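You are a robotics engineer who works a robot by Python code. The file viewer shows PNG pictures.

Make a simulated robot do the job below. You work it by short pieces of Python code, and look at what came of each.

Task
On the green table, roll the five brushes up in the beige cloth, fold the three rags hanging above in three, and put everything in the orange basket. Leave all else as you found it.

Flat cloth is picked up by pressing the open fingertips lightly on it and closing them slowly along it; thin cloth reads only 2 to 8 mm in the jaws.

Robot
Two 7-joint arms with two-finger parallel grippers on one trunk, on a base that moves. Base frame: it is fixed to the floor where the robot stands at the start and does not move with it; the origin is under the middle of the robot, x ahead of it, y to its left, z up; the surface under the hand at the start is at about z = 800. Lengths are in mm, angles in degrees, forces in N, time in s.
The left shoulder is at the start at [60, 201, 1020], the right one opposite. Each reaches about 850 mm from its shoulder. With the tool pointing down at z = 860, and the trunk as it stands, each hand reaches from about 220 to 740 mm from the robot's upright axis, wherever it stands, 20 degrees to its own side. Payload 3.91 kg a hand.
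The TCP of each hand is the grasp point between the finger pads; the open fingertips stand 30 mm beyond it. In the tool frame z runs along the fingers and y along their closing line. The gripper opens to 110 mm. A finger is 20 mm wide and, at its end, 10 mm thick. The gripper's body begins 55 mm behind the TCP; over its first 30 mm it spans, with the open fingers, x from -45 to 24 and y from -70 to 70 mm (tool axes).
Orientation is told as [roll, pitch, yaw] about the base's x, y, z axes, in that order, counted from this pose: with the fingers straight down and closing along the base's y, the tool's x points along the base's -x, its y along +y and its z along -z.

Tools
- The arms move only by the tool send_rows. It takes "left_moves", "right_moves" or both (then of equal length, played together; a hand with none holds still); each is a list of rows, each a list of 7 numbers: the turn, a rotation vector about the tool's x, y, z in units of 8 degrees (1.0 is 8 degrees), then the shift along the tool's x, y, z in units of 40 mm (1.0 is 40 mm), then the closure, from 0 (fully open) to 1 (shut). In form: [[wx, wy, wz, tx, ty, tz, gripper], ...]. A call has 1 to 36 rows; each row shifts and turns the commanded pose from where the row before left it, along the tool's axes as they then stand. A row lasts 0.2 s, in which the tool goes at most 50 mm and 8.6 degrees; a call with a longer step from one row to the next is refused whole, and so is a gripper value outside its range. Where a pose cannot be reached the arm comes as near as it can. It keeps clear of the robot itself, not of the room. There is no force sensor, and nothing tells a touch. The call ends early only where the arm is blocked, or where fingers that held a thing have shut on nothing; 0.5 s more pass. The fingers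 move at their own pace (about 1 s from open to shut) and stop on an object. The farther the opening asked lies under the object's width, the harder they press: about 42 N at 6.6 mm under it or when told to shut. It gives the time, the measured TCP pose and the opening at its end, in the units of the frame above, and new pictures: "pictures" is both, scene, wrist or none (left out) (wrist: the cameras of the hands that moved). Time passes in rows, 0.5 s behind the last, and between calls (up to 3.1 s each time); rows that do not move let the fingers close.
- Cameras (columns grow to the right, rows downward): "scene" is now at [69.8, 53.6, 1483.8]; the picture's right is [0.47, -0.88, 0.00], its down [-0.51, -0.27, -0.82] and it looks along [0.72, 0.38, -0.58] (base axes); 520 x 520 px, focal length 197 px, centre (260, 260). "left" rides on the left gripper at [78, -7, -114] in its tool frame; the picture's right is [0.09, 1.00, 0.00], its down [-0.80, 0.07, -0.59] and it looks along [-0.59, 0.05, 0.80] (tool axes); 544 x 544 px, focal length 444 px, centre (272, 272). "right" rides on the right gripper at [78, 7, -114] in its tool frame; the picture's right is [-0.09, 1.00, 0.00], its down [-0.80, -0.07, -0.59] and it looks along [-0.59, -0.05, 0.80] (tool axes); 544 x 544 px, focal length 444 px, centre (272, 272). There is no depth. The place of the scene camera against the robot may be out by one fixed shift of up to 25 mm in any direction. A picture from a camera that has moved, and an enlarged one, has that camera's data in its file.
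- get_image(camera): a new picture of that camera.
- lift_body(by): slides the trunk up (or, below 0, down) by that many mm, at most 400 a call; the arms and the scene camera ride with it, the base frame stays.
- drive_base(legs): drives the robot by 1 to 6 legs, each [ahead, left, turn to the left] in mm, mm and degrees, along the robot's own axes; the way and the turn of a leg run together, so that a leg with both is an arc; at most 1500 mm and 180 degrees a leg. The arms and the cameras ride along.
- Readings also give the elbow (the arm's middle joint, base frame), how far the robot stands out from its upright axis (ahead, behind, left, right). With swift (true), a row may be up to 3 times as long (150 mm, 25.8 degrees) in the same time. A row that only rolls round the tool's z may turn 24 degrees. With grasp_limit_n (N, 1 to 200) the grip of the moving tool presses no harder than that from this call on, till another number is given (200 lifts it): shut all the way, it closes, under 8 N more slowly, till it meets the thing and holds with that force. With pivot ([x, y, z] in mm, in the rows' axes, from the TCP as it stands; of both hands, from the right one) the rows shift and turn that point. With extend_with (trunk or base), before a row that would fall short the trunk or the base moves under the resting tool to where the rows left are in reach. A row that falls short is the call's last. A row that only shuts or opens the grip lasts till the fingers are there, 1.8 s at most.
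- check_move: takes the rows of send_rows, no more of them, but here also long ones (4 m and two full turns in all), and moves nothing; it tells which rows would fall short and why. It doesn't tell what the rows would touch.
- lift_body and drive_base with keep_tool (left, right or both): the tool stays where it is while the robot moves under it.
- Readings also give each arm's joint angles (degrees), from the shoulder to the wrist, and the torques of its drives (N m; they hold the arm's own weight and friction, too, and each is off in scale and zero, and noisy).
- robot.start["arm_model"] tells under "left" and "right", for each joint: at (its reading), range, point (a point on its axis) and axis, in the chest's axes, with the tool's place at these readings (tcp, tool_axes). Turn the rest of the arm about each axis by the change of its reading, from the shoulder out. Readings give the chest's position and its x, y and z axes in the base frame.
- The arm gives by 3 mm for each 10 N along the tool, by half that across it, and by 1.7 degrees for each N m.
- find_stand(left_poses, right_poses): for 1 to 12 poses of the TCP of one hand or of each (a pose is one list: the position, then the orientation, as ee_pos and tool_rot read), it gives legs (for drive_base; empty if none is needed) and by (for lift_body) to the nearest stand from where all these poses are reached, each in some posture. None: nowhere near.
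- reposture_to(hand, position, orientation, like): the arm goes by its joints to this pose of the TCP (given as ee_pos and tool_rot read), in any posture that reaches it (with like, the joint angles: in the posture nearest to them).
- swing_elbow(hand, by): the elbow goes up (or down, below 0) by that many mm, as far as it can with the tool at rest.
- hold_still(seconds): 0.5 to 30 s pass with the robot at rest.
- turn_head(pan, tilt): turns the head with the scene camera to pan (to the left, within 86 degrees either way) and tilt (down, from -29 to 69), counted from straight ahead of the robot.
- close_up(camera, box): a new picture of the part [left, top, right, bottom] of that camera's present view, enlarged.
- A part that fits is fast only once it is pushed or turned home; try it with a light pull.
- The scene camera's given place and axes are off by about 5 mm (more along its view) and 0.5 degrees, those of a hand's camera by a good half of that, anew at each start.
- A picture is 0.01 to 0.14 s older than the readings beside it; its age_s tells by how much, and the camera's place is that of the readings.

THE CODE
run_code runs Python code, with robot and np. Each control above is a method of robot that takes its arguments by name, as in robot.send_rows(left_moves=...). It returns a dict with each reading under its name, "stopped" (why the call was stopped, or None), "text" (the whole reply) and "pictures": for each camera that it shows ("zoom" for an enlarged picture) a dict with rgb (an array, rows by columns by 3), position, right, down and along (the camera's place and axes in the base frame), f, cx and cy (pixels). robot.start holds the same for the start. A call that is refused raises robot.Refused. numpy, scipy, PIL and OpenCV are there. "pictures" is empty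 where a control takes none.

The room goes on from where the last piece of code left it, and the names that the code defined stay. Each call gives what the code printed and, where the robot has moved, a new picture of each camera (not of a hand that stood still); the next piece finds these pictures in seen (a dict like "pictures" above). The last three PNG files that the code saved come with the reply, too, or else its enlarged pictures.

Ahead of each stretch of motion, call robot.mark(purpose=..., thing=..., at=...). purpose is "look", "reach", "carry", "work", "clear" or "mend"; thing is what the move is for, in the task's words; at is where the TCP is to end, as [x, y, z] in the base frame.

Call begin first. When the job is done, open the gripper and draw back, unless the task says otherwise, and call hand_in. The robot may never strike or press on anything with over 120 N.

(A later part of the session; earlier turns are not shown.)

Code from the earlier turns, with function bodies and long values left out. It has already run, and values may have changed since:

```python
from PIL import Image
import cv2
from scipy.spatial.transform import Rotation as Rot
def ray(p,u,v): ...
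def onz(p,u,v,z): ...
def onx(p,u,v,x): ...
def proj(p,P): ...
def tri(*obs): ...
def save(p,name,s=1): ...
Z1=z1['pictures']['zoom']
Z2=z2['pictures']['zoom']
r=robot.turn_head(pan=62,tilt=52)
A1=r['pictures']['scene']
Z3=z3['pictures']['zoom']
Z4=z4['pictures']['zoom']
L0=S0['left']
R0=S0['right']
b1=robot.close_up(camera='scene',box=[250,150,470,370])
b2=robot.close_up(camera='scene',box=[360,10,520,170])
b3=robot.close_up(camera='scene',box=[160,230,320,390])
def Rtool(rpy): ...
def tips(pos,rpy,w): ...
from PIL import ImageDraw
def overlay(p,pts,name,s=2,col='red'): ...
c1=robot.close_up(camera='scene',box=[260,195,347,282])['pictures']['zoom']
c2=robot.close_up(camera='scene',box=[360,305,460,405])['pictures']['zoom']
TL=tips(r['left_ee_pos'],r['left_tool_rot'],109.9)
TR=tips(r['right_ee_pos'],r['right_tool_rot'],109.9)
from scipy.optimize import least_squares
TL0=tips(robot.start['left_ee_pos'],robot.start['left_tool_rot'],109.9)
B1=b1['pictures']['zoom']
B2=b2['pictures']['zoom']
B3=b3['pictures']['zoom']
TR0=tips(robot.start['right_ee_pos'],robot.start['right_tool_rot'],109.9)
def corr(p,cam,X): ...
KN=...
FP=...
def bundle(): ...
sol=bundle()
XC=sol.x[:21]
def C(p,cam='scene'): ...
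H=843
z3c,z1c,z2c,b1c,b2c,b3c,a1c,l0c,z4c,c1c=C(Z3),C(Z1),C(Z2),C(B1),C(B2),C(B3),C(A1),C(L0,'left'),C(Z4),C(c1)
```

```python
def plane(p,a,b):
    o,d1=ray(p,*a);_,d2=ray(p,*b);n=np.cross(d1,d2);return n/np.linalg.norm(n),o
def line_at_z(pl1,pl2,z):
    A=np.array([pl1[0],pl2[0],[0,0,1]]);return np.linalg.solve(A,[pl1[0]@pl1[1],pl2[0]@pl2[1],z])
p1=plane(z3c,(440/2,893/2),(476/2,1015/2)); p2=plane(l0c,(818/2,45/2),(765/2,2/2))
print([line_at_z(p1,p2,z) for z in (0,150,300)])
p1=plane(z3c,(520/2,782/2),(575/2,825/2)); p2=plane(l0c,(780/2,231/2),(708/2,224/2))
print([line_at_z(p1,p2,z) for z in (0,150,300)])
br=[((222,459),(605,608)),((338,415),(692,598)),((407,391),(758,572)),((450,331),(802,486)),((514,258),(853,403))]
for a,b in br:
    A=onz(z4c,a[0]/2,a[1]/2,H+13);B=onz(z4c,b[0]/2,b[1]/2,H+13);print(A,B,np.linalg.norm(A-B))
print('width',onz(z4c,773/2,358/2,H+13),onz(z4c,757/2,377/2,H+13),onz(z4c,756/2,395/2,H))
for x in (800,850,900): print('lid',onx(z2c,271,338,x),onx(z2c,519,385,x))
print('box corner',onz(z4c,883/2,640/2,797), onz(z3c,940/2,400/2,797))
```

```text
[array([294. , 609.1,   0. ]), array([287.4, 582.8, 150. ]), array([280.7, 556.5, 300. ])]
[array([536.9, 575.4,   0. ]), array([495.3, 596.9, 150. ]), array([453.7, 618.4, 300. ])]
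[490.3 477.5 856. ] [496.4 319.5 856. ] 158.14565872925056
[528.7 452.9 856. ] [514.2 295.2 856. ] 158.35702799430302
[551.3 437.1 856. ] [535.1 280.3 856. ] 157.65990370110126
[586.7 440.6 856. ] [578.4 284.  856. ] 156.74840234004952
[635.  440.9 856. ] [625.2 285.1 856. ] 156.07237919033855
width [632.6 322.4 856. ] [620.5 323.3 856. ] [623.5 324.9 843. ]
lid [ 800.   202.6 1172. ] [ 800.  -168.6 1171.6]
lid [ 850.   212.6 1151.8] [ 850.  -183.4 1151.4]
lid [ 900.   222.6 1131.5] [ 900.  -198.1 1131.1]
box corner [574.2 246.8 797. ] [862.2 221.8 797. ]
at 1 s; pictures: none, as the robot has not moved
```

```python
from scipy.spatial.transform import Slerp
from scipy.interpolate import PchipInterpolator
ST={'r':r}
GR={'left':0.0,'right':0.0}
def upd(r):
    ST['r']=r; return r
def pose(h):
    r=ST['r']; return np.array(r[h+'_ee_pos'],float),Rtool(r[h+'_tool_rot'])
def Rz(a): return Rot.from_euler('z',a,degrees=True).as_matrix()
def Ry(a): return Rot.from_euler('y',a,degrees=True).as_matrix()
def Rx(a): return Rot.from_euler('x',a,degrees=True).as_matrix()
D0=np.diag([-1.,1,-1])
def rpy(R): return Rot.from_matrix(R@D0).as_euler('xyz',degrees=True)
def ang(R1,R2): return np.degrees(np.linalg.norm(Rot.from_matrix(R1.T@R2).as_rotvec()))
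def G(w): return float(np.clip(1-w/110.,0,1))
def need(p0,R0,wps,v,w):
    ns=[]
    for p,R,g,*o in wps:
        n=max(np.linalg.norm(np.array(p)-p0)/v,ang(R0,R)/w,1e-3); ns.append(o[0] if o and o[0] else max(1,int(np.ceil(n)))); p0,R0=np.array(p,float),R
    return ns
def sample(p0,R0,g0,wps,ns,smooth=True):
    t=np.concatenate([[0],np.cumsum(ns)]); P=np.array([p0]+[w[0] for w in wps],float); Rs=Rot.from_matrix([R0]+[w[1] for w in wps]); gs=[g0]+[w[2] for w in wps]
    tt=np.arange(1,t[-1]+1)
    Pi=PchipInterpolator(t,P)(tt) if smooth and len(wps)>1 else np.array([np.interp(tt,t,P[:,i]) for i in range(3)]).T
    return list(zip(Pi,Slerp(t,Rs)(tt).as_matrix(),np.interp(tt,t,gs)))
def torows(p,R,S):
    rows=[]
    for q,Q,g in S:
        rows.append([*(np.degrees(Rot.from_matrix(R.T@Q).as_rotvec())/8),*(R.T@(q-p)/40),float(np.clip(g,0,1))]); p,R=q,Q
    return [[float(x) for x in row] for row in rows]
CMD={}
def start(h,usecmd):
    if usecmd and h in CMD: return CMD[h]
    return pose(h)
def plan(left=None,right=None,v=36,w=8,usecmd=False,smooth=True):
    W={h:x for h,x in (('left',left),('right',right)) if x}
    N={h:need(*start(h,usecmd),W[h],v,w) for h in W}
    if len(W)==2 and len(left)==len(right):
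        n=[max(a,b) for a,b in zip(N['left'],N['right'])]; N={h:list(n) for h in W}
    S={h:sample(*start(h,usecmd),GR[h],W[h],N[h],smooth) for h in W}
    m=max(len(s) for s in S.values())
    for h in S: S[h]+= [S[h][-1]]*(m-len(S[h]))
    return S,{h+'_moves':torows(*start(h,usecmd),S[h]) for h in S}
def show(r,hs=('left','right')):
    print('t',r['time'],'stopped',r['stopped'])
    for h in hs: print(h,r[h+'_ee_pos'],r[h+'_tool_rot'],'w',r[h+'_width'],'q',r[h+'_joint angles'],'tq',r[h+'_joint torques'],'elb',r[h+'_elbow'])
def chk(left=None,right=None,**k):
    S,rows=plan(left,right,**k); c=robot.check_move(**rows); print(c['text']); return c
def go(left=None,right=None,v=36,w=8,usecmd=False,smooth=True,quiet=False,**kw):
    S,rows=plan(left,right,v,w,usecmd,smooth)
    n=len(next(iter(rows.values())))
    for i in range(0,n,36):
        r=upd(robot.send_rows(**{k:x[i:i+36] for k,x in rows.items()},**kw))
        if r['stopped']: break
    for h in S:
        GR[h]=S[h][-1][2]; CMD[h]=(S[h][-1][0],S[h][-1][1])
        e=np.array(r[h+'_ee_pos'])-S[h][-1][0]
        if not quiet: print(h,'err',e,'ang',round(ang(Rtool(r[h+'_tool_rot']),S[h][-1][1]),1))
    if not quiet or r['stopped']: show(r,list(S))
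    if r['stopped']: print(r['text'])
    return r
RL=Rz(-94)@D0; RR=Rz(86)@D0
Lw=[([390,330,1000],RL,0)]; Rw=[([260,-240,1020],RR,0)]
chk(Lw,Rw)
robot.mark(purpose="reach",thing="brushes",at=[390,330,1000])
r=go(Lw,Rw); print(r['stands out'],r['chest position'])
```

```text
every row is in reach
left err [ 0.4 -1.3  1. ] ang 0.2
right err [-0.3 -0.7 -0.3] ang 0.3
t 4.4 stopped None
left [390.4, 328.7, 1001.0] [-0.1, 0.0, -93.8] w 109.9 q [13.5, 7.6, 4.4, 104.3, -22.3, 66.4, -94.3] tq [-2.27, -8.12, 1.8, -6.01, -0.03, -0.13, -0.02] elb [104.0, 326.0, 1331.0]
right [259.7, -240.7, 1019.7] [0.1, -0.3, 86.1] w 109.9 q [-20.1, -15.0, -8.8, 127.5, -22.7, 72.9, -66.7] tq [-1.11, -0.01, 2.19, -6.57, -0.1, 0.05, 0.0] elb [-22.0, -342.0, 1317.0]
[460.0, 290.0, 430.0, 410.0] [0.9, 0.2, 1020.1]
at 4 s; pictures: scene, right, left
```

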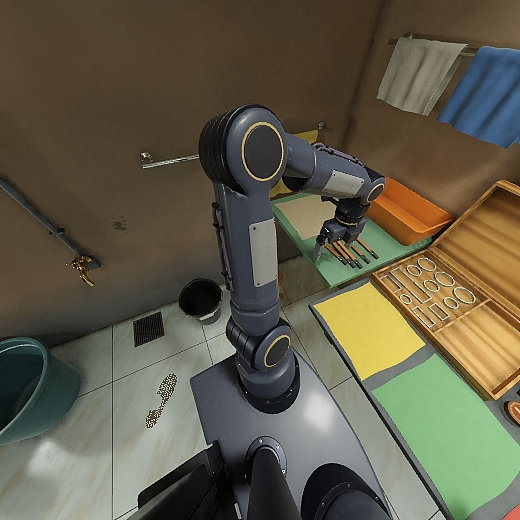

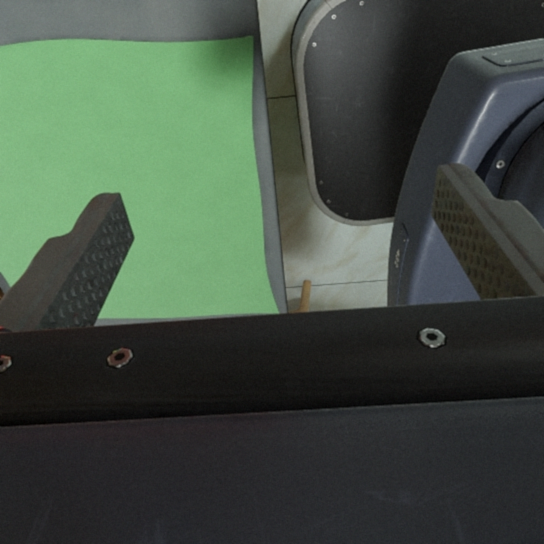

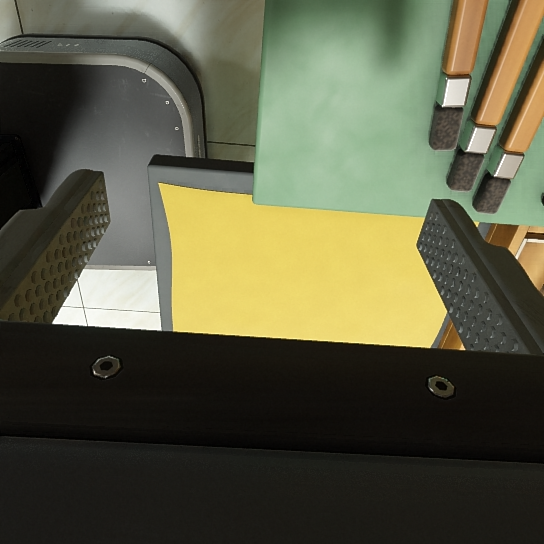

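```python
L1=seen['left'];R1=seen['right'];A2=seen['scene']
save(L1,'a.png',2);save(R1,'b.png',2)
d1=robot.close_up(camera='scene',box=[262,170,392,300])['pictures']['zoom'];save(d1,'c.png',2)
```

```text
at 4 s; pictures: a.png, b.png, c.png
```

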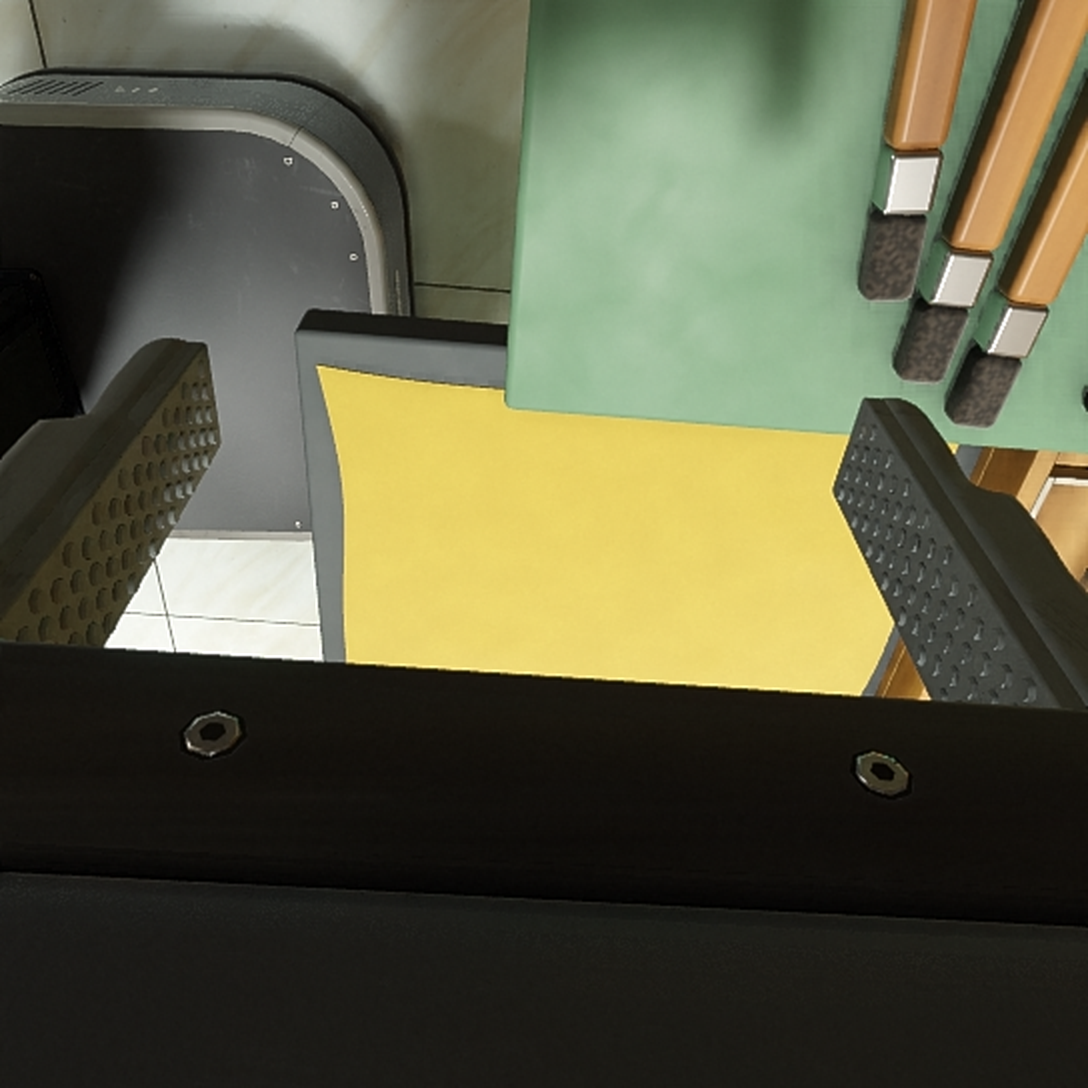

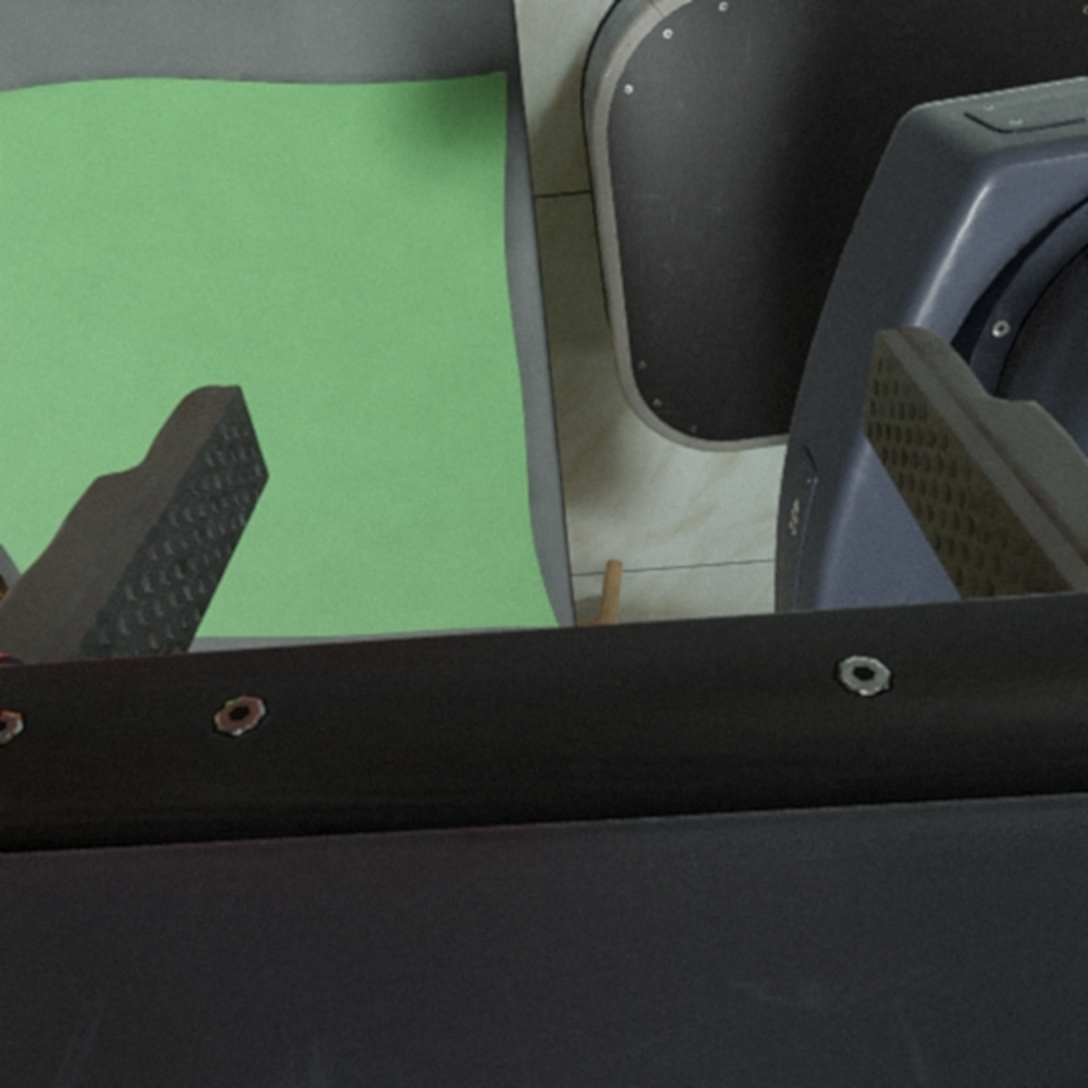

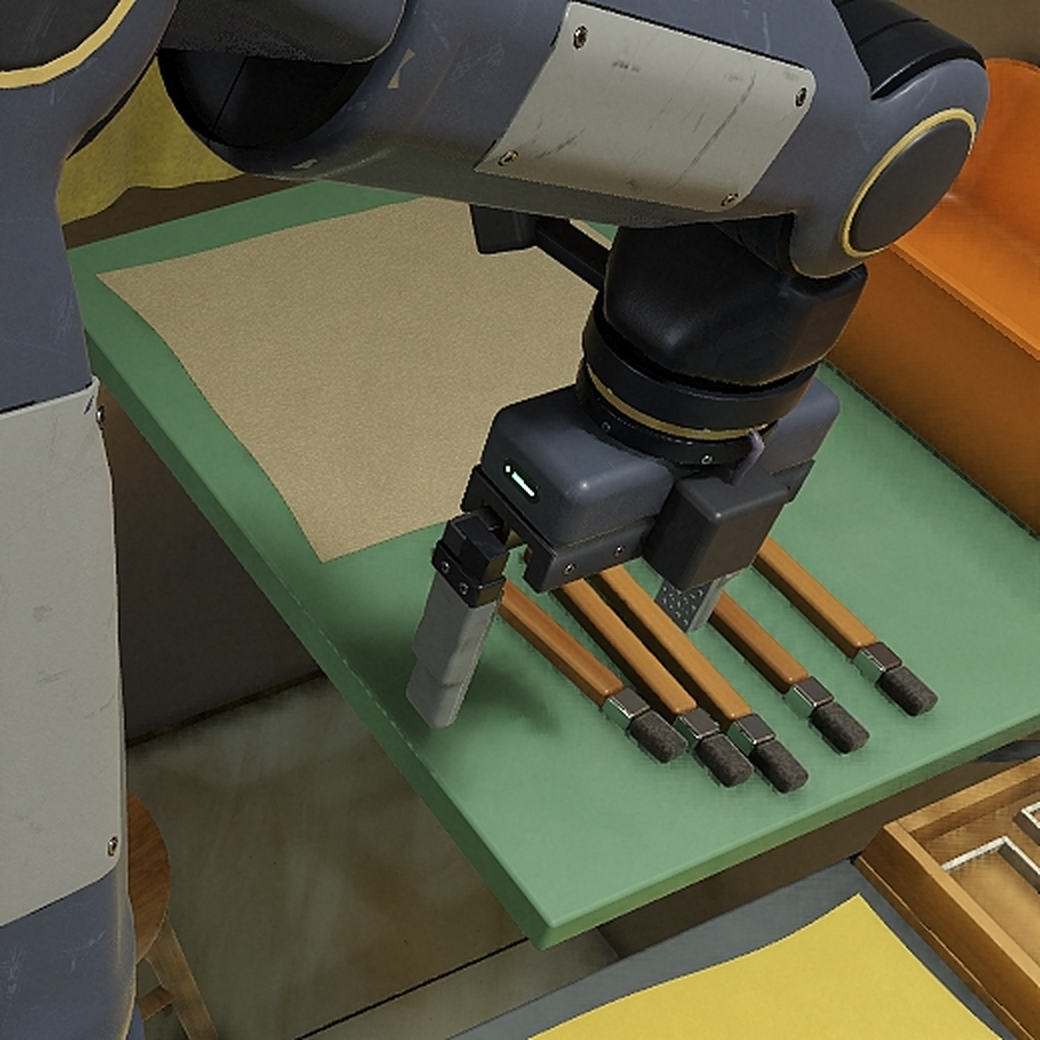

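```python
FP['tcorner'][1].extend([(L1,'left',508/2,405/2),(d1,'scene',549/2,925/2)])
FP['ycorner'][1].append((L1,'left',316/2,365/2))
FP['ccornerNR']=('green',[(L0,'left',810/2,586/2),(d1,'scene',323/2,562/2)])
FP['ferr1']=(None,[(L1,'left',905/2,213/2),(d1,'scene',640/2,709/2),(Z4,'scene',547/2,580/2)])
FP['ferr2']=(None,[(L1,'left',952/2,306/2),(d1,'scene',708/2,732/2),(Z4,'scene',636/2,570/2)])
FP['ferr3']=(None,[(L1,'left',1008/2,357/2),(d1,'scene',764/2,738/2),(Z4,'scene',704/2,546/2)])
sol=bundle(); XC=sol.x[:21]; H=sol.x[22]
l1c=C(L1,'left');r1c=C(R1,'right')
print('stool foot',onz(r1c,614/2,562/2,0),onz(r1c,614/2,562/2,20))
for z in (30,80): print('base bottom outline',z,[onz(l1c,u/2,v/2,z)[:2] for u,v in ((50,68),(280,72),(370,125),(405,200),(412,310))],[onz(r1c,u/2,v/2,z)[:2] for u,v in ((583,100),(606,320))])
print('screws',tri((l1c,288/2,161/2),(r1c,693/2,428/2)),tri((l1c,353/2,257/2),(r1c,642/2,364/2)),tri((l1c,297/2,524/2),(r1c,723/2,7/2)))
for z in (700,750,800): print('chest',z,[onz(r1c,u/2,v/2,z)[:2] for u,v in ((907,112),(830,290),(788,440),(775,600))])
for z in (830,860): print('chest top',z,[onz(r1c,u/2,v/2,z)[:2] for u,v in ((985,180),(905,330),(810,600))])
```

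```text
cost 16.0708080435328 X [ -0.2   2.5  -6.    0.1   0.3  -0.    1.   -1.2   6.2  -0.1   0.1   0.   -1.9   1.9   3.2  -0.1  -0.    0.1 -13.9   2.9 -10.8] planes [798.1 855.6] [2.2 1.9]
tile [459.3 577.   -0. ] [3.  2.9 1. ]
ycorner [307.5 257.3 798.1] [0.9 0.8 2. ]
ycorner2 [288.7   8.6 798.1] [1.2 0.8 2.4]
gcorner2 [291.  -20.2 798.1] [1.2 0.9 2.4]
ycorner3 [561.  234.2 798.1] [2.3 1.4 2.4]
tcorner [381.5 272.7 855.5] [0.9 0.7 1.7]
ccornerFR [724.8 468.5 855.6] [3.  2.3 2.2]
handle [339.4 532.  383.5] [ 3.4  4.3 11.9]
ccornerNR [421.8 495.3 855.6] [1.9 1.7 2.1]
ferr1 [486.5 337.9 869.8] [1.3 0.8 2.1]
ferr2 [505.7 313.3 869.3] [1.3 0.8 2.1]
ferr3 [526.5 298.3 868.8] [1.5 0.8 2.1]
stool foot [272.8 576.3   0. ] [272.4 560.5  20. ]
base bottom outline 30 [array([-143.6,  236.4]), array([105.1, 237.7]), array([197.7, 186.6]), array([230.9, 106. ]), array([230. , -28.6])] [array([ 233.2, -111.4]), array([238. , 152.1])]
base bottom outline 80 [array([-118.8,  244.2]), array([118.3, 245.4]), array([206.6, 196.7]), array([238.4, 119.9]), array([237.5,  -8.5])] [array([ 234. , -120.7]), array([238.5, 130.9])]
screws (array([159.4, 200. , 253.1]), [0.9, 0.9]) (array([208.9, 113.2, 252.2]), [0.8, 0.8]) (array([ 109.5, -205.3,  252.8]), [0.1, 0.1])
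chest 700 [array([ 101.6, -208. ]), array([ 132.9, -130.3]), array([153.2, -46.1]), array([160.8,  71.6])]
chest 750 [array([ 118.9, -220.5]), array([ 146.5, -151.8]), array([164.5, -77.4]), array([171.2,  26.7])]
chest 800 [array([ 136.1, -233. ]), array([ 160.1, -173.3]), array([ 175.8, -108.6]), array([181.6, -18.2])]
chest top 830 [array([ 119.7, -215.7]), array([ 141.1, -166.8]), array([172.4, -42.6])]
chest top 860 [array([ 132.7, -225.6]), array([ 152. , -181.6]), array([180.2, -69.8])]
at 4 s; pictures: none, as the robot has not moved
```

```python
robot.mark(purpose="reach",thing="green table",at=[497,665,1110])
r=upd(robot.lift_body(by=110)); print(r['stopped'],r['chest position'])
d=Rz(-5)@np.array([167,275,0])
r=upd(robot.drive_base(legs=[[float(d[0]),float(d[1]),10]])); print(r['text'])
r=upd(robot.turn_head(pan=15,tilt=45))
```

```text
None [1.0, 0.2, 1130.1]
time: 8.5
left_ee_pos: [488.2, 665.4, 1111.4]
left_tool_rot: [0.0, 0.0, -83.4]
left_width: 109.9
left_joint angles: [14.2, 7.5, 5.1, 104.4, -22.4, 66.4, -94.3]
left_joint torques: [-2.06, -7.99, 1.78, -6.09, -0.1, -0.12, 0.0]
left_elbow: [207.0, 612.0, 1441.0]
right_ee_pos: [464.3, 81.9, 1129.8]
right_tool_rot: [0.0, -0.2, 96.6]
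right_width: 109.9
right_joint angles: [-20.9, -15.1, -9.4, 127.6, -22.9, 73.0, -66.3]
right_joint torques: [-1.25, 0.3, 2.06, -6.84, 0.09, -0.11, -0.03]
right_elbow: [206.0, -69.0, 1426.0]
trunk travel left (down, up): [-574.0, 16.0]
robot x, y, heading: [161.6, 272.5, 10.2]
stands out: [460.0, 290.0, 430.0, 410.0]
chest position: [166.0, 271.5, 1130.1]
chest axes: [[0.9831, 0.183, -0.0002], [-0.183, 0.9831, 0.0007], [0.0003, -0.0006, 1.0]]
head pan, tilt: [62.0, 52.0]
at 10 s; pictures: scene, right, left
```

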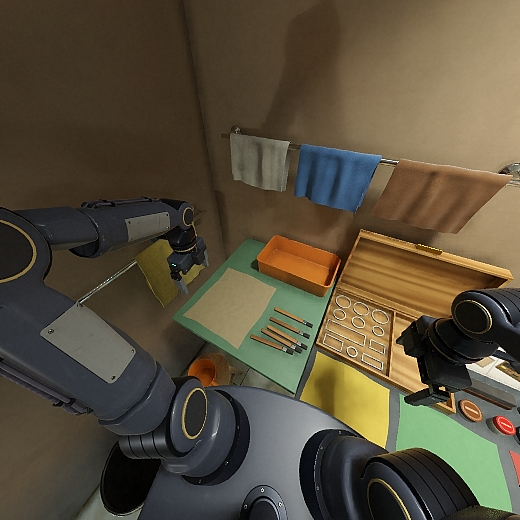

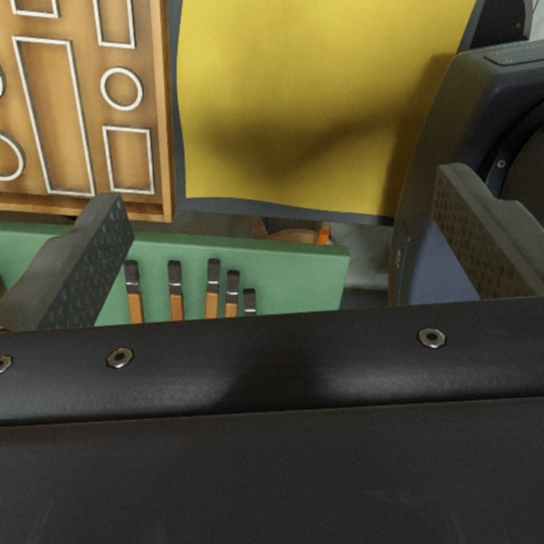

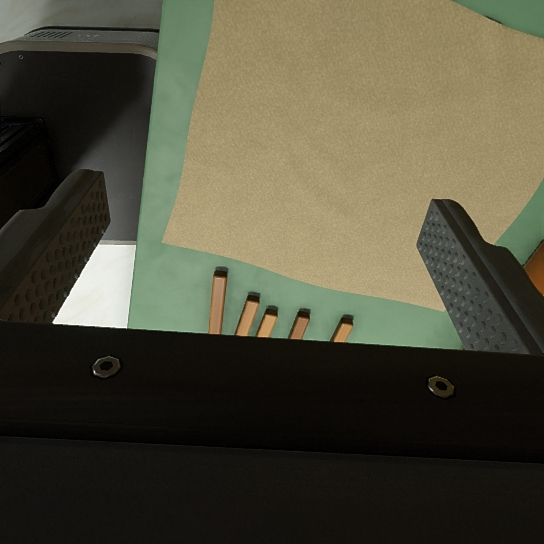

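```python
L2=seen['left'];R2=seen['right'];A3=seen['scene']
def zoom(box,name=None,s=2,cam='scene'):
    p=robot.close_up(camera=cam,box=[int(b) for b in box])['pictures']['zoom']; p['hd']=ST['r']['robot x, y, heading'][2]
    if name: save(p,name,s)
    return p
e1=zoom([165,230,345,410],'a.png');e2=zoom([240,285,330,375],'b.png');e3=zoom([250,220,350,320],'c.png')
print(e1['position'])
```

```text
[ 229.1  310.9 1575.4]
at 10 s; pictures: a.png, b.png, c.png
```

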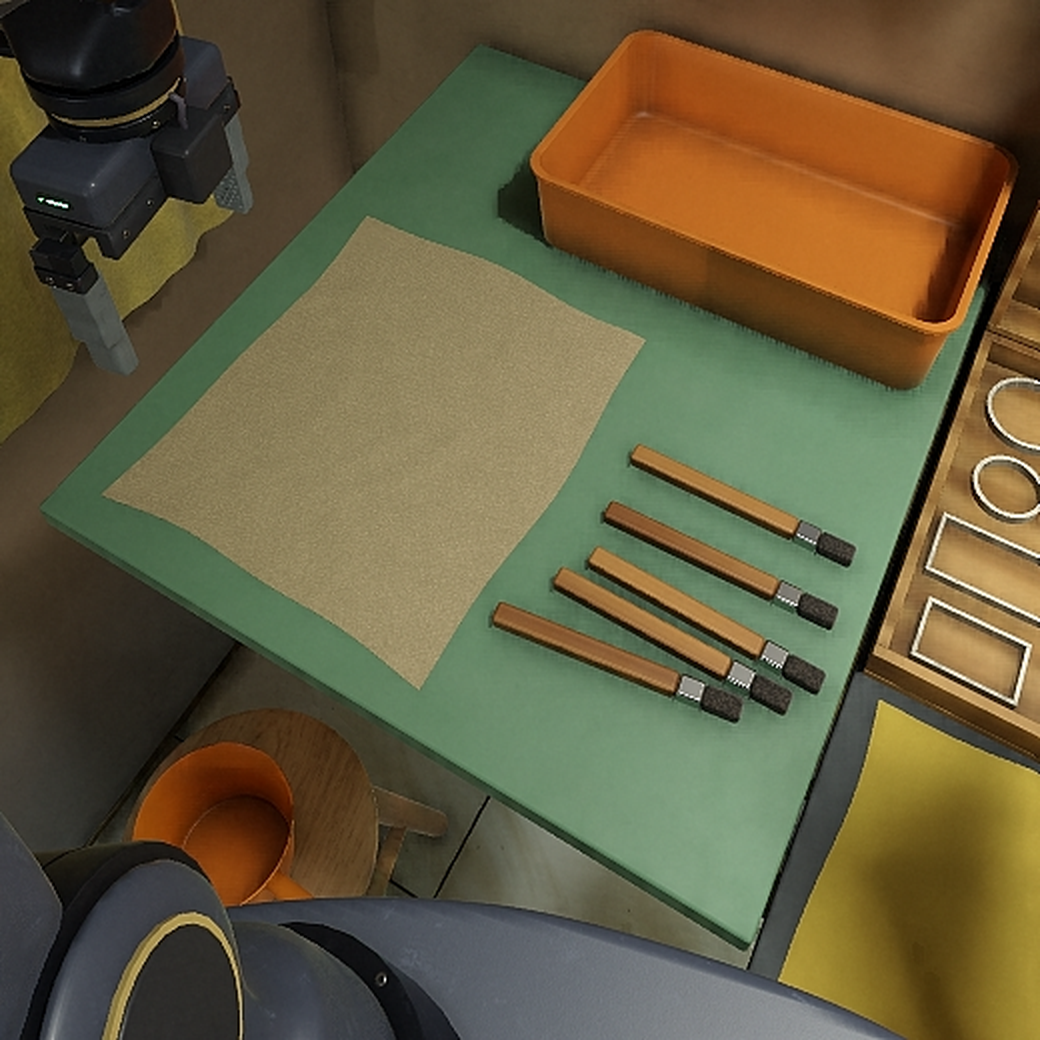

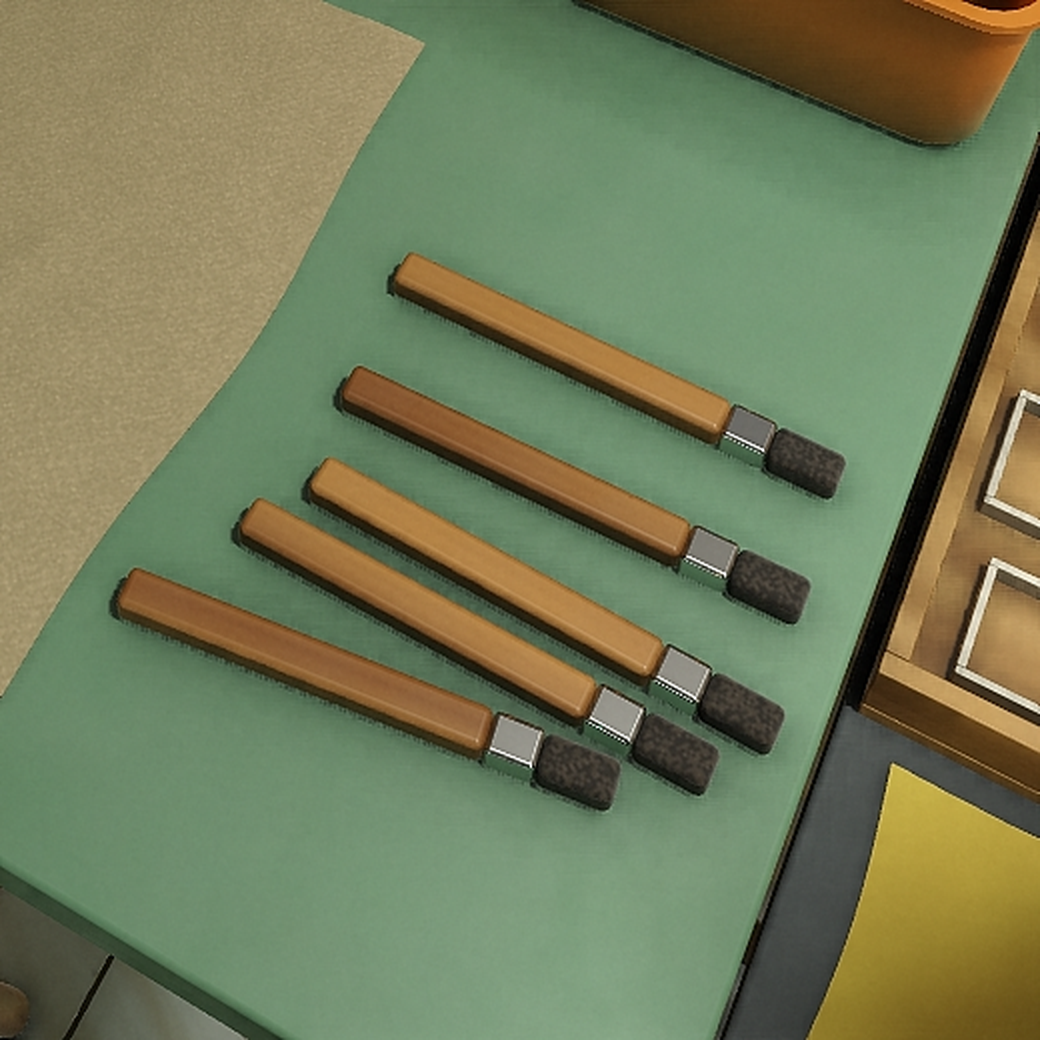

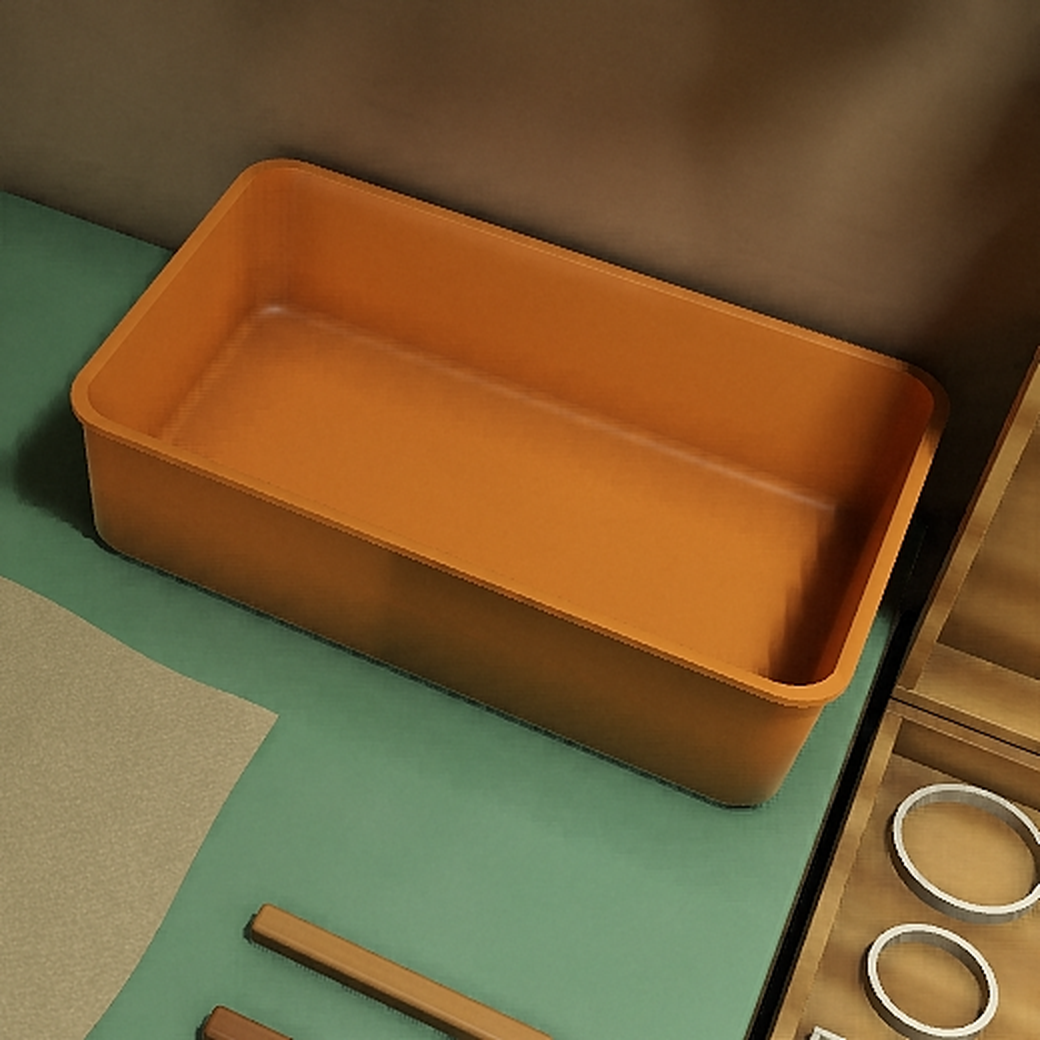

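```python
e4=zoom([212,110,312,210],'a.png');e5=zoom([285,125,395,235],'b.png');e6=zoom([365,130,520,285],'c.png')
```

```text
at 10 s; pictures: a.png, b.png, c.png
```

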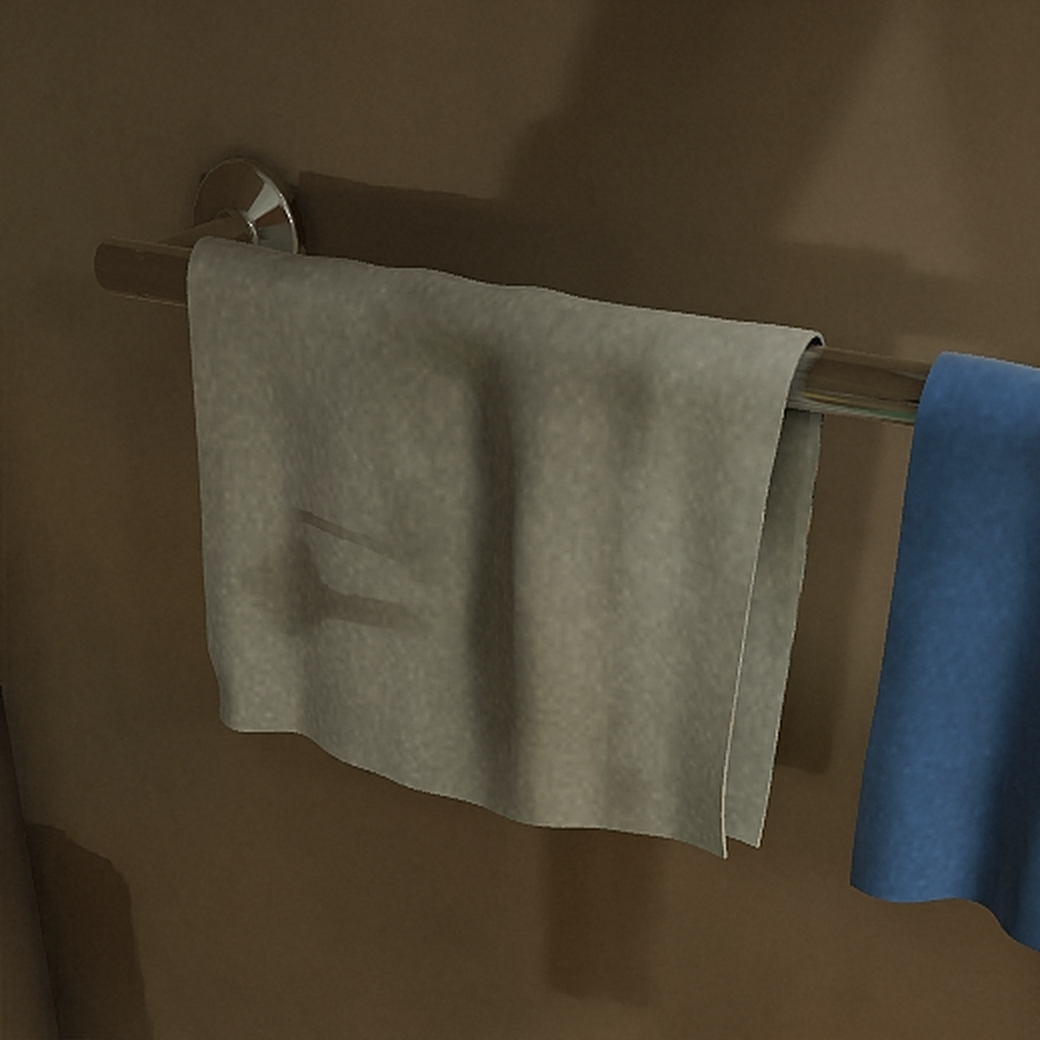

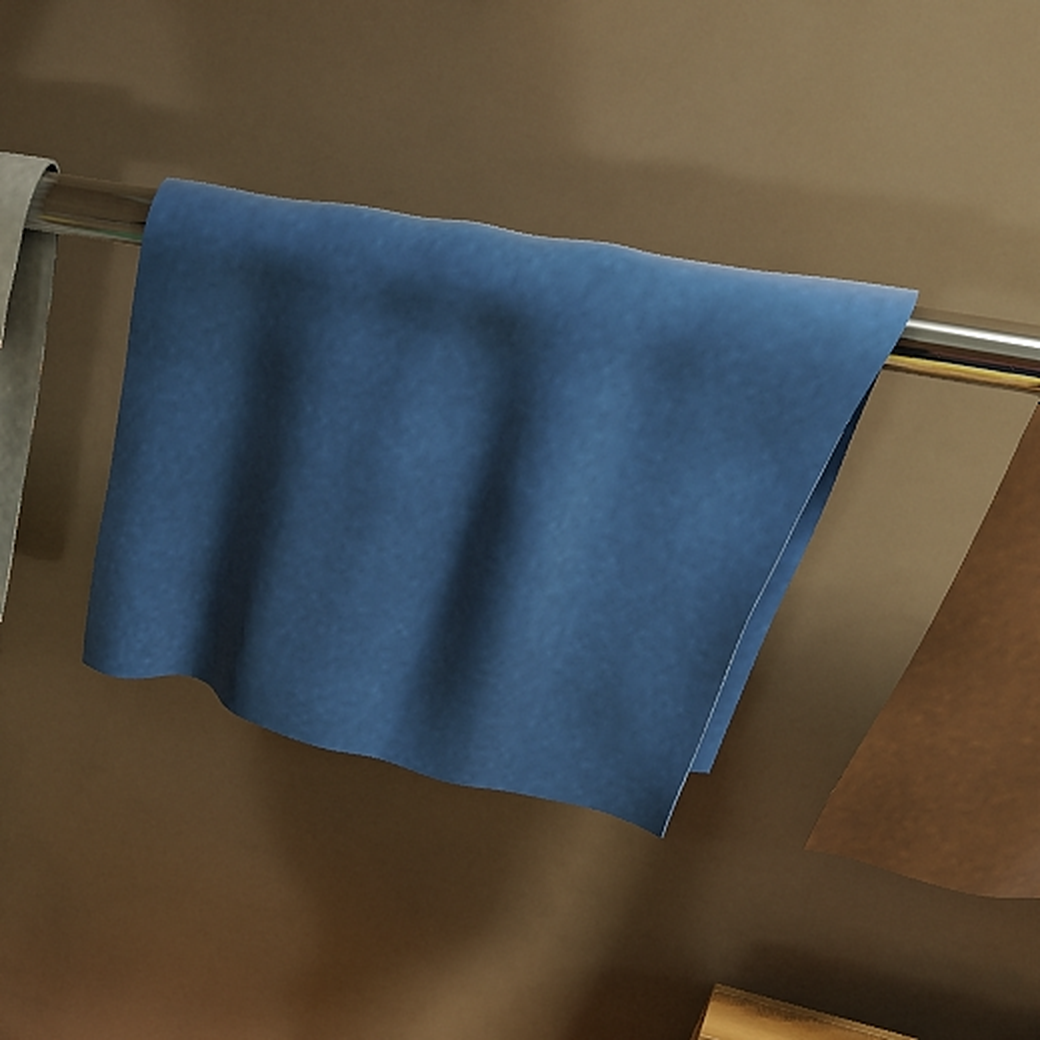

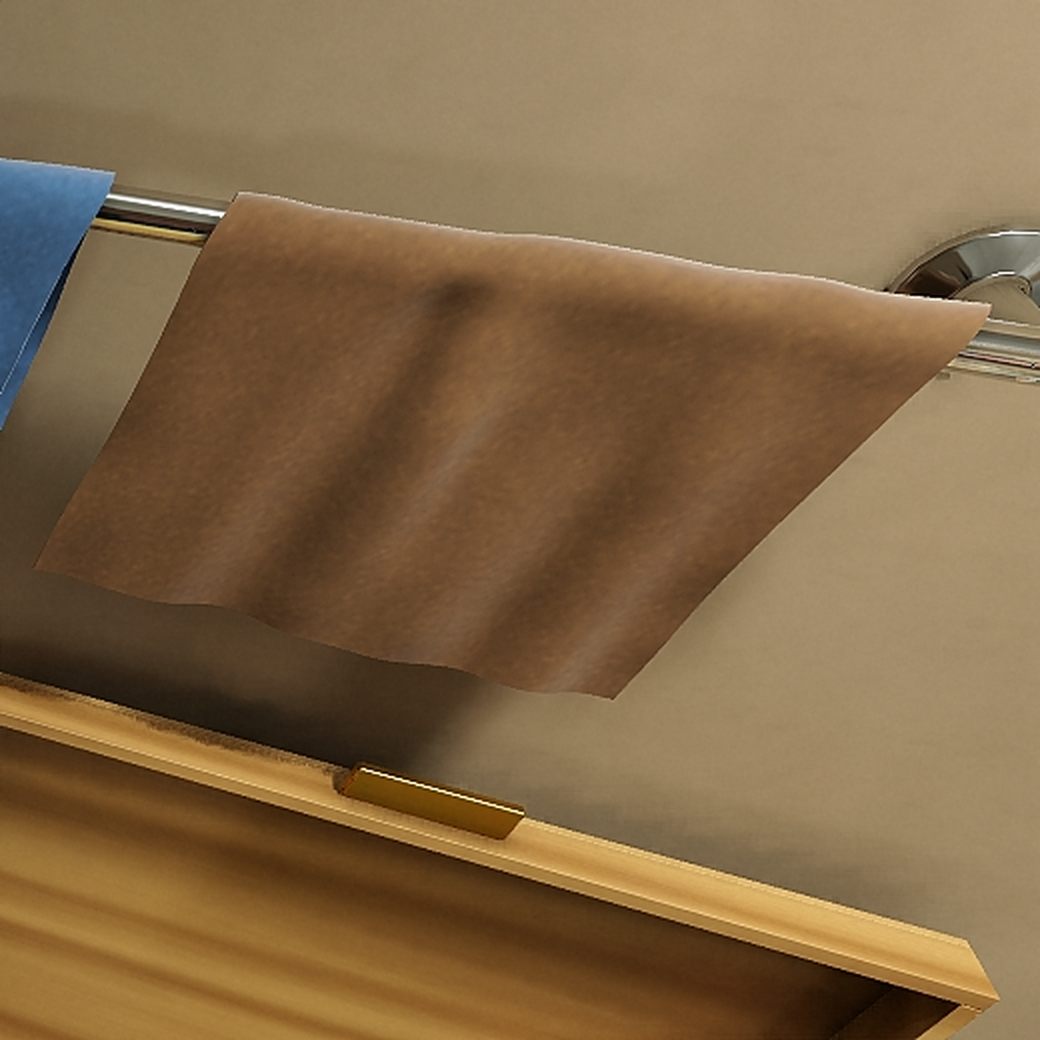

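```python
def corr(p,cam,X):
    i={'scene':0,'left':6,'right':12}[cam]; x=X[i:i+6]
    q=dict(p); B=np.array([p['right'],p['down'],p['along']],float).T
    B2=B@Rot.from_rotvec(np.radians(x[3:6])).as_matrix()
    q['position']=np.array(p['position'],float)+B@x[:3]+(Rz(p.get('hd',0))@X[18:21] if cam=='scene' else 0); q['right'],q['down'],q['along']=B2.T
    return q
FP['tcorner'][1].extend([(e1,'scene',749/2,944/2),(R2,'right',349,256)])
FP['ccornerNR'][1].extend([(e1,'scene',420/2,689/2),(L2,'left',162,242)])
FP['ccornerFR'][1].extend([(e2,'scene',425/2,44/2)])
FP['ycorner3'][1].extend([(e2,'scene',891/2,764/2),(R2,'right',186,197)])
FP['ccornerNL']=('green',[(e1,'scene',103/2,495/2),(d1,'scene',96/2,275/2)])
FP['ccornerFL']=('green',[(e1,'scene',368/2,216/2),(Z3,'scene',523/2,294/2)])
FP['ferr1'][1].append((e2,'scene',535/2,750/2));FP['ferr2'][1].append((e2,'scene',636/2,725/2));FP['ferr3'][1].append((e2,'scene',704/2,686/2))
FP['greyBR']=(None,[(e4,'scene',726/2,857/2),(B2,'scene',205,341),(Z2,'scene',134,276)])
FP['greyBRb']=(None,[(e4,'scene',760/2,847/2),(B2,'scene',219,345),(Z2,'scene',142,275)])
FP['greyBL']=(None,[(e4,'scene',222/2,722/2),(B2,'scene',54,285),(Z2,'scene',57,261)])
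FP['blueBL']=(None,[(e5,'scene',83/2,661/2),(B2,'scene',248,357),(Z2,'scene',156,280)])
FP['blueBR']=(None,[(e5,'scene',664/2,837/2),(B2,'scene',477,452),(Z2,'scene',253,301)])
FP['blueBRb']=(None,[(e5,'scene',709/2,772/2),(Z2,'scene',263,292)])
FP['brownBL']=(None,[(e6,'scene',33/2,569/2),(Z2,'scene',277,301)])
FP['brownBR']=(None,[(e6,'scene',613/2,699/2),(Z2,'scene',415,323)])
FP['railend']=(None,[(e4,'scene',97/2,264/2),(Z2,'scene',39,188),(B2,'scene',93,103)])
FP['blueTR']=(None,[(e5,'scene',917/2,291/2),(Z2,'scene',276,198)])
FP['brownTR']=(None,[(e6,'scene',991/2,305/2),(Z2,'scene',461,210)])
FP['latchL']=(None,[(e6,'scene',360/2,766/2),(Z2,'scene',364,352)])
FP['lidTL']=(None,[(e5,'scene',716/2,986/2),(Z2,'scene',272,337)])
FP['tFL']=('green',[(e1,'scene',479/2,45/2),(Z3,'scene',621/2,208/2)])
sol=bundle(); XC=sol.x[:21]; H=sol.x[22]
PT={n:sol.x[23+3*i:26+3*i] for i,n in enumerate(FP)}
print(np.round(sol.fun[np.abs(sol.fun)>1.5],1))
e1c,e2c,e3c,e4c,e5c,e6c=[C(p) for p in (e1,e2,e3,e4,e5,e6)]
br=[((128,582),(617,786)),((252,510),(716,770)),((322,470),(781,728)),((353,379),(808,598)),((406,265),(843,473))]
BR=[]
for a,b in br:
    A=onz(e2c,a[0]/2,a[1]/2,H+12);B=onz(e2c,b[0]/2,b[1]/2,H+12);BR.append((A,B));print(A,B,round(np.linalg.norm(A-B)),round(np.degrees(np.arctan2(*(A-B)[[1,0]])),1))
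print('ferrule top',[onz(e2c,u/2,v/2,H+12) for u,v in ((502,712),(544,730),(530,768),(488,750))])
print('handle',[onz(e2c,u/2,v/2,H+12) for u,v in ((492,707),(476,748))])
z1c=C(Z1)
print('basket rim',tri((e3c,272/2,160/2),(z1c,289,70)),tri((e3c,72/2,400/2),(z1c,220,120)),tri((e3c,815/2,700/2),(z1c,413,190)))
for z in (945,955):print(z,[onz(e3c,u/2,v/2,z)[:2] for u,v in ((95,385),(248,180),(310,172),(905,372),(932,420),(835,675),(780,683),(105,418))])
print('floor',[onz(e3c,u/2,v/2,H+4)[:2] for u,v in ((265,310),(165,440),(830,505))],'foot',[onz(e3c,u/2,v/2,H)[:2] for u,v in ((110,548),(730,805))])
```

```text
cost 25.653258417763013 X [ -3.    2.8  -8.6   0.2   0.3  -0.1   0.7  -1.4   6.3  -0.2   0.1  -0.1  -1.7   2.1   3.1  -0.   -0.1   0.1 -10.2   2.6 -13.9] planes [800.4 858. ] [1.6 1.3]
tile [460.5 577.8   0. ] [2.3 2.4 1. ]
ycorner [307.6 257.8 800.1] [0.8 0.8 1.6]
ycorner2 [288.    9.2 800.5] [1.  0.7 1.9]
gcorner2 [290.3 -19.5 800.4] [1.  0.8 1.9]
ycorner3 [558.7 234.8 800.8] [1.2 0.9 1.7]
tcorner [381.  272.5 857.3] [0.7 0.7 1.2]
ccornerFR [721.3 467.  858.2] [1.8 1.4 1.6]
handle [339.7 531.7 385.4] [ 3.2  4.3 11.7]
ccornerNR [419.4 493.5 858.4] [0.9 0.9 1.3]
ferr1 [485.8 338.  870.8] [1.1 0.7 1.9]
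ferr2 [505.3 313.4 870.1] [1.1 0.7 1.8]
ferr3 [525.9 298.5 869.7] [1.2 0.7 1.8]
ccornerNL [439.5 753.8 858.1] [1.7 2.2 1.6]
ccornerFL [740.  727.5 858. ] [2.8 2.6 1.6]
greyBR [ 892.2  539.5 1216.8] [5.6 2.6 2.5]
greyBRb [ 915.6  534.5 1211.5] [5.8 2.6 2.6]
greyBL [ 909.9  763.2 1218.9] [6.8 4.7 3. ]
blueBL [ 902.8  494.2 1212.1] [5.6 2.4 2.5]
blueBR [ 874.8  267.7 1207.2] [4.4 1.2 2. ]
blueBRb [ 913.6  258.7 1215.4] [7.6 1.5 3.7]
brownBL [ 881.7  222.7 1211.1] [7.2 1.6 3.6]
brownBR [ 875.3  -13.4 1213.1] [5.5 2.5 2.8]
railend [ 930.3  812.9 1370.1] [7.6 5.4 2.1]
blueTR [ 896.9  256.4 1383. ] [6.9 1.4 2. ]
brownTR [ 870.9  -18.3 1385.6] [4.8 2.4 1.6]
latchL [ 884.6   48.5 1144.5] [6.3 2.3 3.7]
lidTL [ 918.5  226.2 1126.4] [7.6 1.5 4.5]
tFL [985.  749.9 858. ] [3.9 3.1 1.6]
[ 2.1 -1.5  1.7  1.5]
[479.7 470.4 870. ] [486.6 312.8 870. ] 158 92.5
[517.6 445.3 870. ] [503.5 287.8 870. ] 158 84.9
[539.7 430.6 870. ] [523.6 273.8 870. ] 158 84.1
[573.7 434.2 870. ] [565.9 277.  870. ] 157 87.1
[621.5 434.6 870. ] [611.2 277.7 870. ] 157 86.2
ferrule top [array([492.2, 350.8, 870. ]), array([492.6, 337.6, 870. ]), array([480.5, 337.6, 870. ]), array([480. , 350.6, 870. ])]
handle [array([492.3, 354. , 870. ]), array([479. , 354.1, 870. ])]
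basket rim (array([953.2, 571. , 956.7]), [1.4, 1.4]) (array([773.8, 589.9, 947.1]), [0.6, 0.6]) (array([747.8, 269.3, 946.5]), [2.7, 2.7])
945 [array([789. , 585.6]), array([949.7, 580.1]), array([968.5, 555.3]), array([949.7, 268.6]), array([924.3, 252.9]), array([767.3, 263.1]), array([754.4, 281.3]), array([772.5, 573. ])]
955 [array([779.7, 581.2]), array([937.8, 575.8]), array([956.3, 551.4]), array([937.8, 269.3]), array([912.7, 253.8]), array([758.3, 263.9]), array([745.7, 281.7]), array([763.5, 568.8])]
floor [array([953.8, 567.5]), array([846.7, 575.7]), array([941.7, 278.7])] foot [array([776.2, 571.7]), array([758.8, 282.1])]
at 10 s; pictures: none, as the robot has not moved
```

```python
H=857.5
TH=-4.6; RW=Rz(TH); O=np.array([381.,272.5,0])
def W(u,v,h=0): return O+RW@np.array([u,v,0.])+np.array([0,0,H+h])
def U(P):
    q=RW.T@(np.array(P,float)-O); return np.array([q[0],q[1],P[2]-H])
def ortho(p,name,ur=(-30,600),vr=(-30,560),h=0,s=1.6,cam='scene',grid=50,marks=()):
    q=C(p,cam); nu=int((ur[1]-ur[0])*s); nv=int((vr[1]-vr[0])*s)
    uu,vv=np.meshgrid(ur[1]-(np.arange(nu)+.5)/s,vr[1]-(np.arange(nv)+.5)/s,indexing='ij')
    P=O+np.stack([uu,vv,np.zeros_like(uu)],-1)@RW.T+np.array([0,0,H+h]); d=P-q['position']; w=d@q['along']
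    mx=(q['cx']+q['f']*(d@q['right'])/w-.5).astype(np.float32); my=(q['cy']+q['f']*(d@q['down'])/w-.5).astype(np.float32)
    raw=cv2.remap(np.asarray(p['rgb']).astype(np.uint8),mx,my,cv2.INTER_CUBIC)
    im=Image.fromarray(raw); dr=ImageDraw.Draw(im,'RGBA')
    for u in range(int(np.ceil(ur[0]/grid))*grid,ur[1],grid): y=(ur[1]-u)*s; dr.line([0,y,nv,y],fill=(255,255,255,70)); dr.text((2,y-11),f'u{u}',fill=(255,255,0,255))
    for v in range(int(np.ceil(vr[0]/grid))*grid,vr[1],grid): x=(vr[1]-v)*s; dr.line([x,0,x,nu],fill=(255,255,255,70)); dr.text((x+2,2),f'v{v}',fill=(255,255,0,255))
    for u,v in marks: x=(vr[1]-v)*s;y=(ur[1]-u)*s; dr.ellipse([x-3,y-3,x+3,y+3],fill=(255,0,0,255))
    if name: im.save(name)
    return raw
ortho(e1,'a.png'); ortho(e2,'b.png',ur=(50,280),vr=(-10,230),h=12,s=4,grid=20)
for n in PT: print(n,U(PT[n]))
for A,B in BR: print(U(A),U(B),U((A+B)/2))
```

```text
tile [  54.7  310.7 -857.5]
ycorner [-72.  -20.6 -57.4]
ycorner2 [ -71.6 -270.   -57. ]
gcorner2 [ -67.  -298.3  -57.1]
ycorner3 [180.2 -23.4 -56.7]
tcorner [-0.   0.  -0.2]
ccornerFR [323.6 221.2   0.7]
handle [ -62.   255.1 -472.1]
ccornerNR [ 20.6 223.3   0.9]
ferr1 [99.2 73.7 13.3]
ferr2 [120.7  50.8  12.6]
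ferr3 [142.3  37.5  12.2]
ccornerNL [ 19.7 484.4   0.6]
ccornerFL [321.3 482.3   0.5]
greyBR [488.1 307.1 359.3]
greyBRb [511.9 304.1 354. ]
greyBL [487.8 531.6 361.4]
blueBL [502.4 262.8 354.6]
blueBR [492.6  34.8 349.7]
blueBRb [532.   29.  357.9]
brownBL [503.1  -9.5 353.6]
brownBR [ 515.6 -245.3  355.6]
railend [504.2 582.7 512.6]
blueTR [515.5  25.4 525.5]
brownTR [ 511.6 -250.6  528.1]
latchL [ 520.  -182.9  287. ]
lidTL [539.5  -3.  268.9]
tFL [563.8 524.3   0.5]
[ 82.5 205.1  12.5] [102.1  48.6  12.5] [ 92.3 126.9  12.5]
[122.3 183.2  12.5] [120.9  25.1  12.5] [121.6 104.2  12.5]
[145.5 170.3  12.5] [142.   12.7  12.5] [143.8  91.5  12.5]
[179.1 176.6  12.5] [183.9  19.3  12.5] [181.5  97.9  12.5]
[226.7 180.8  12.5] [229.   23.6  12.5] [227.9 102.2  12.5]
at 10 s; pictures: a.png, b.png
```

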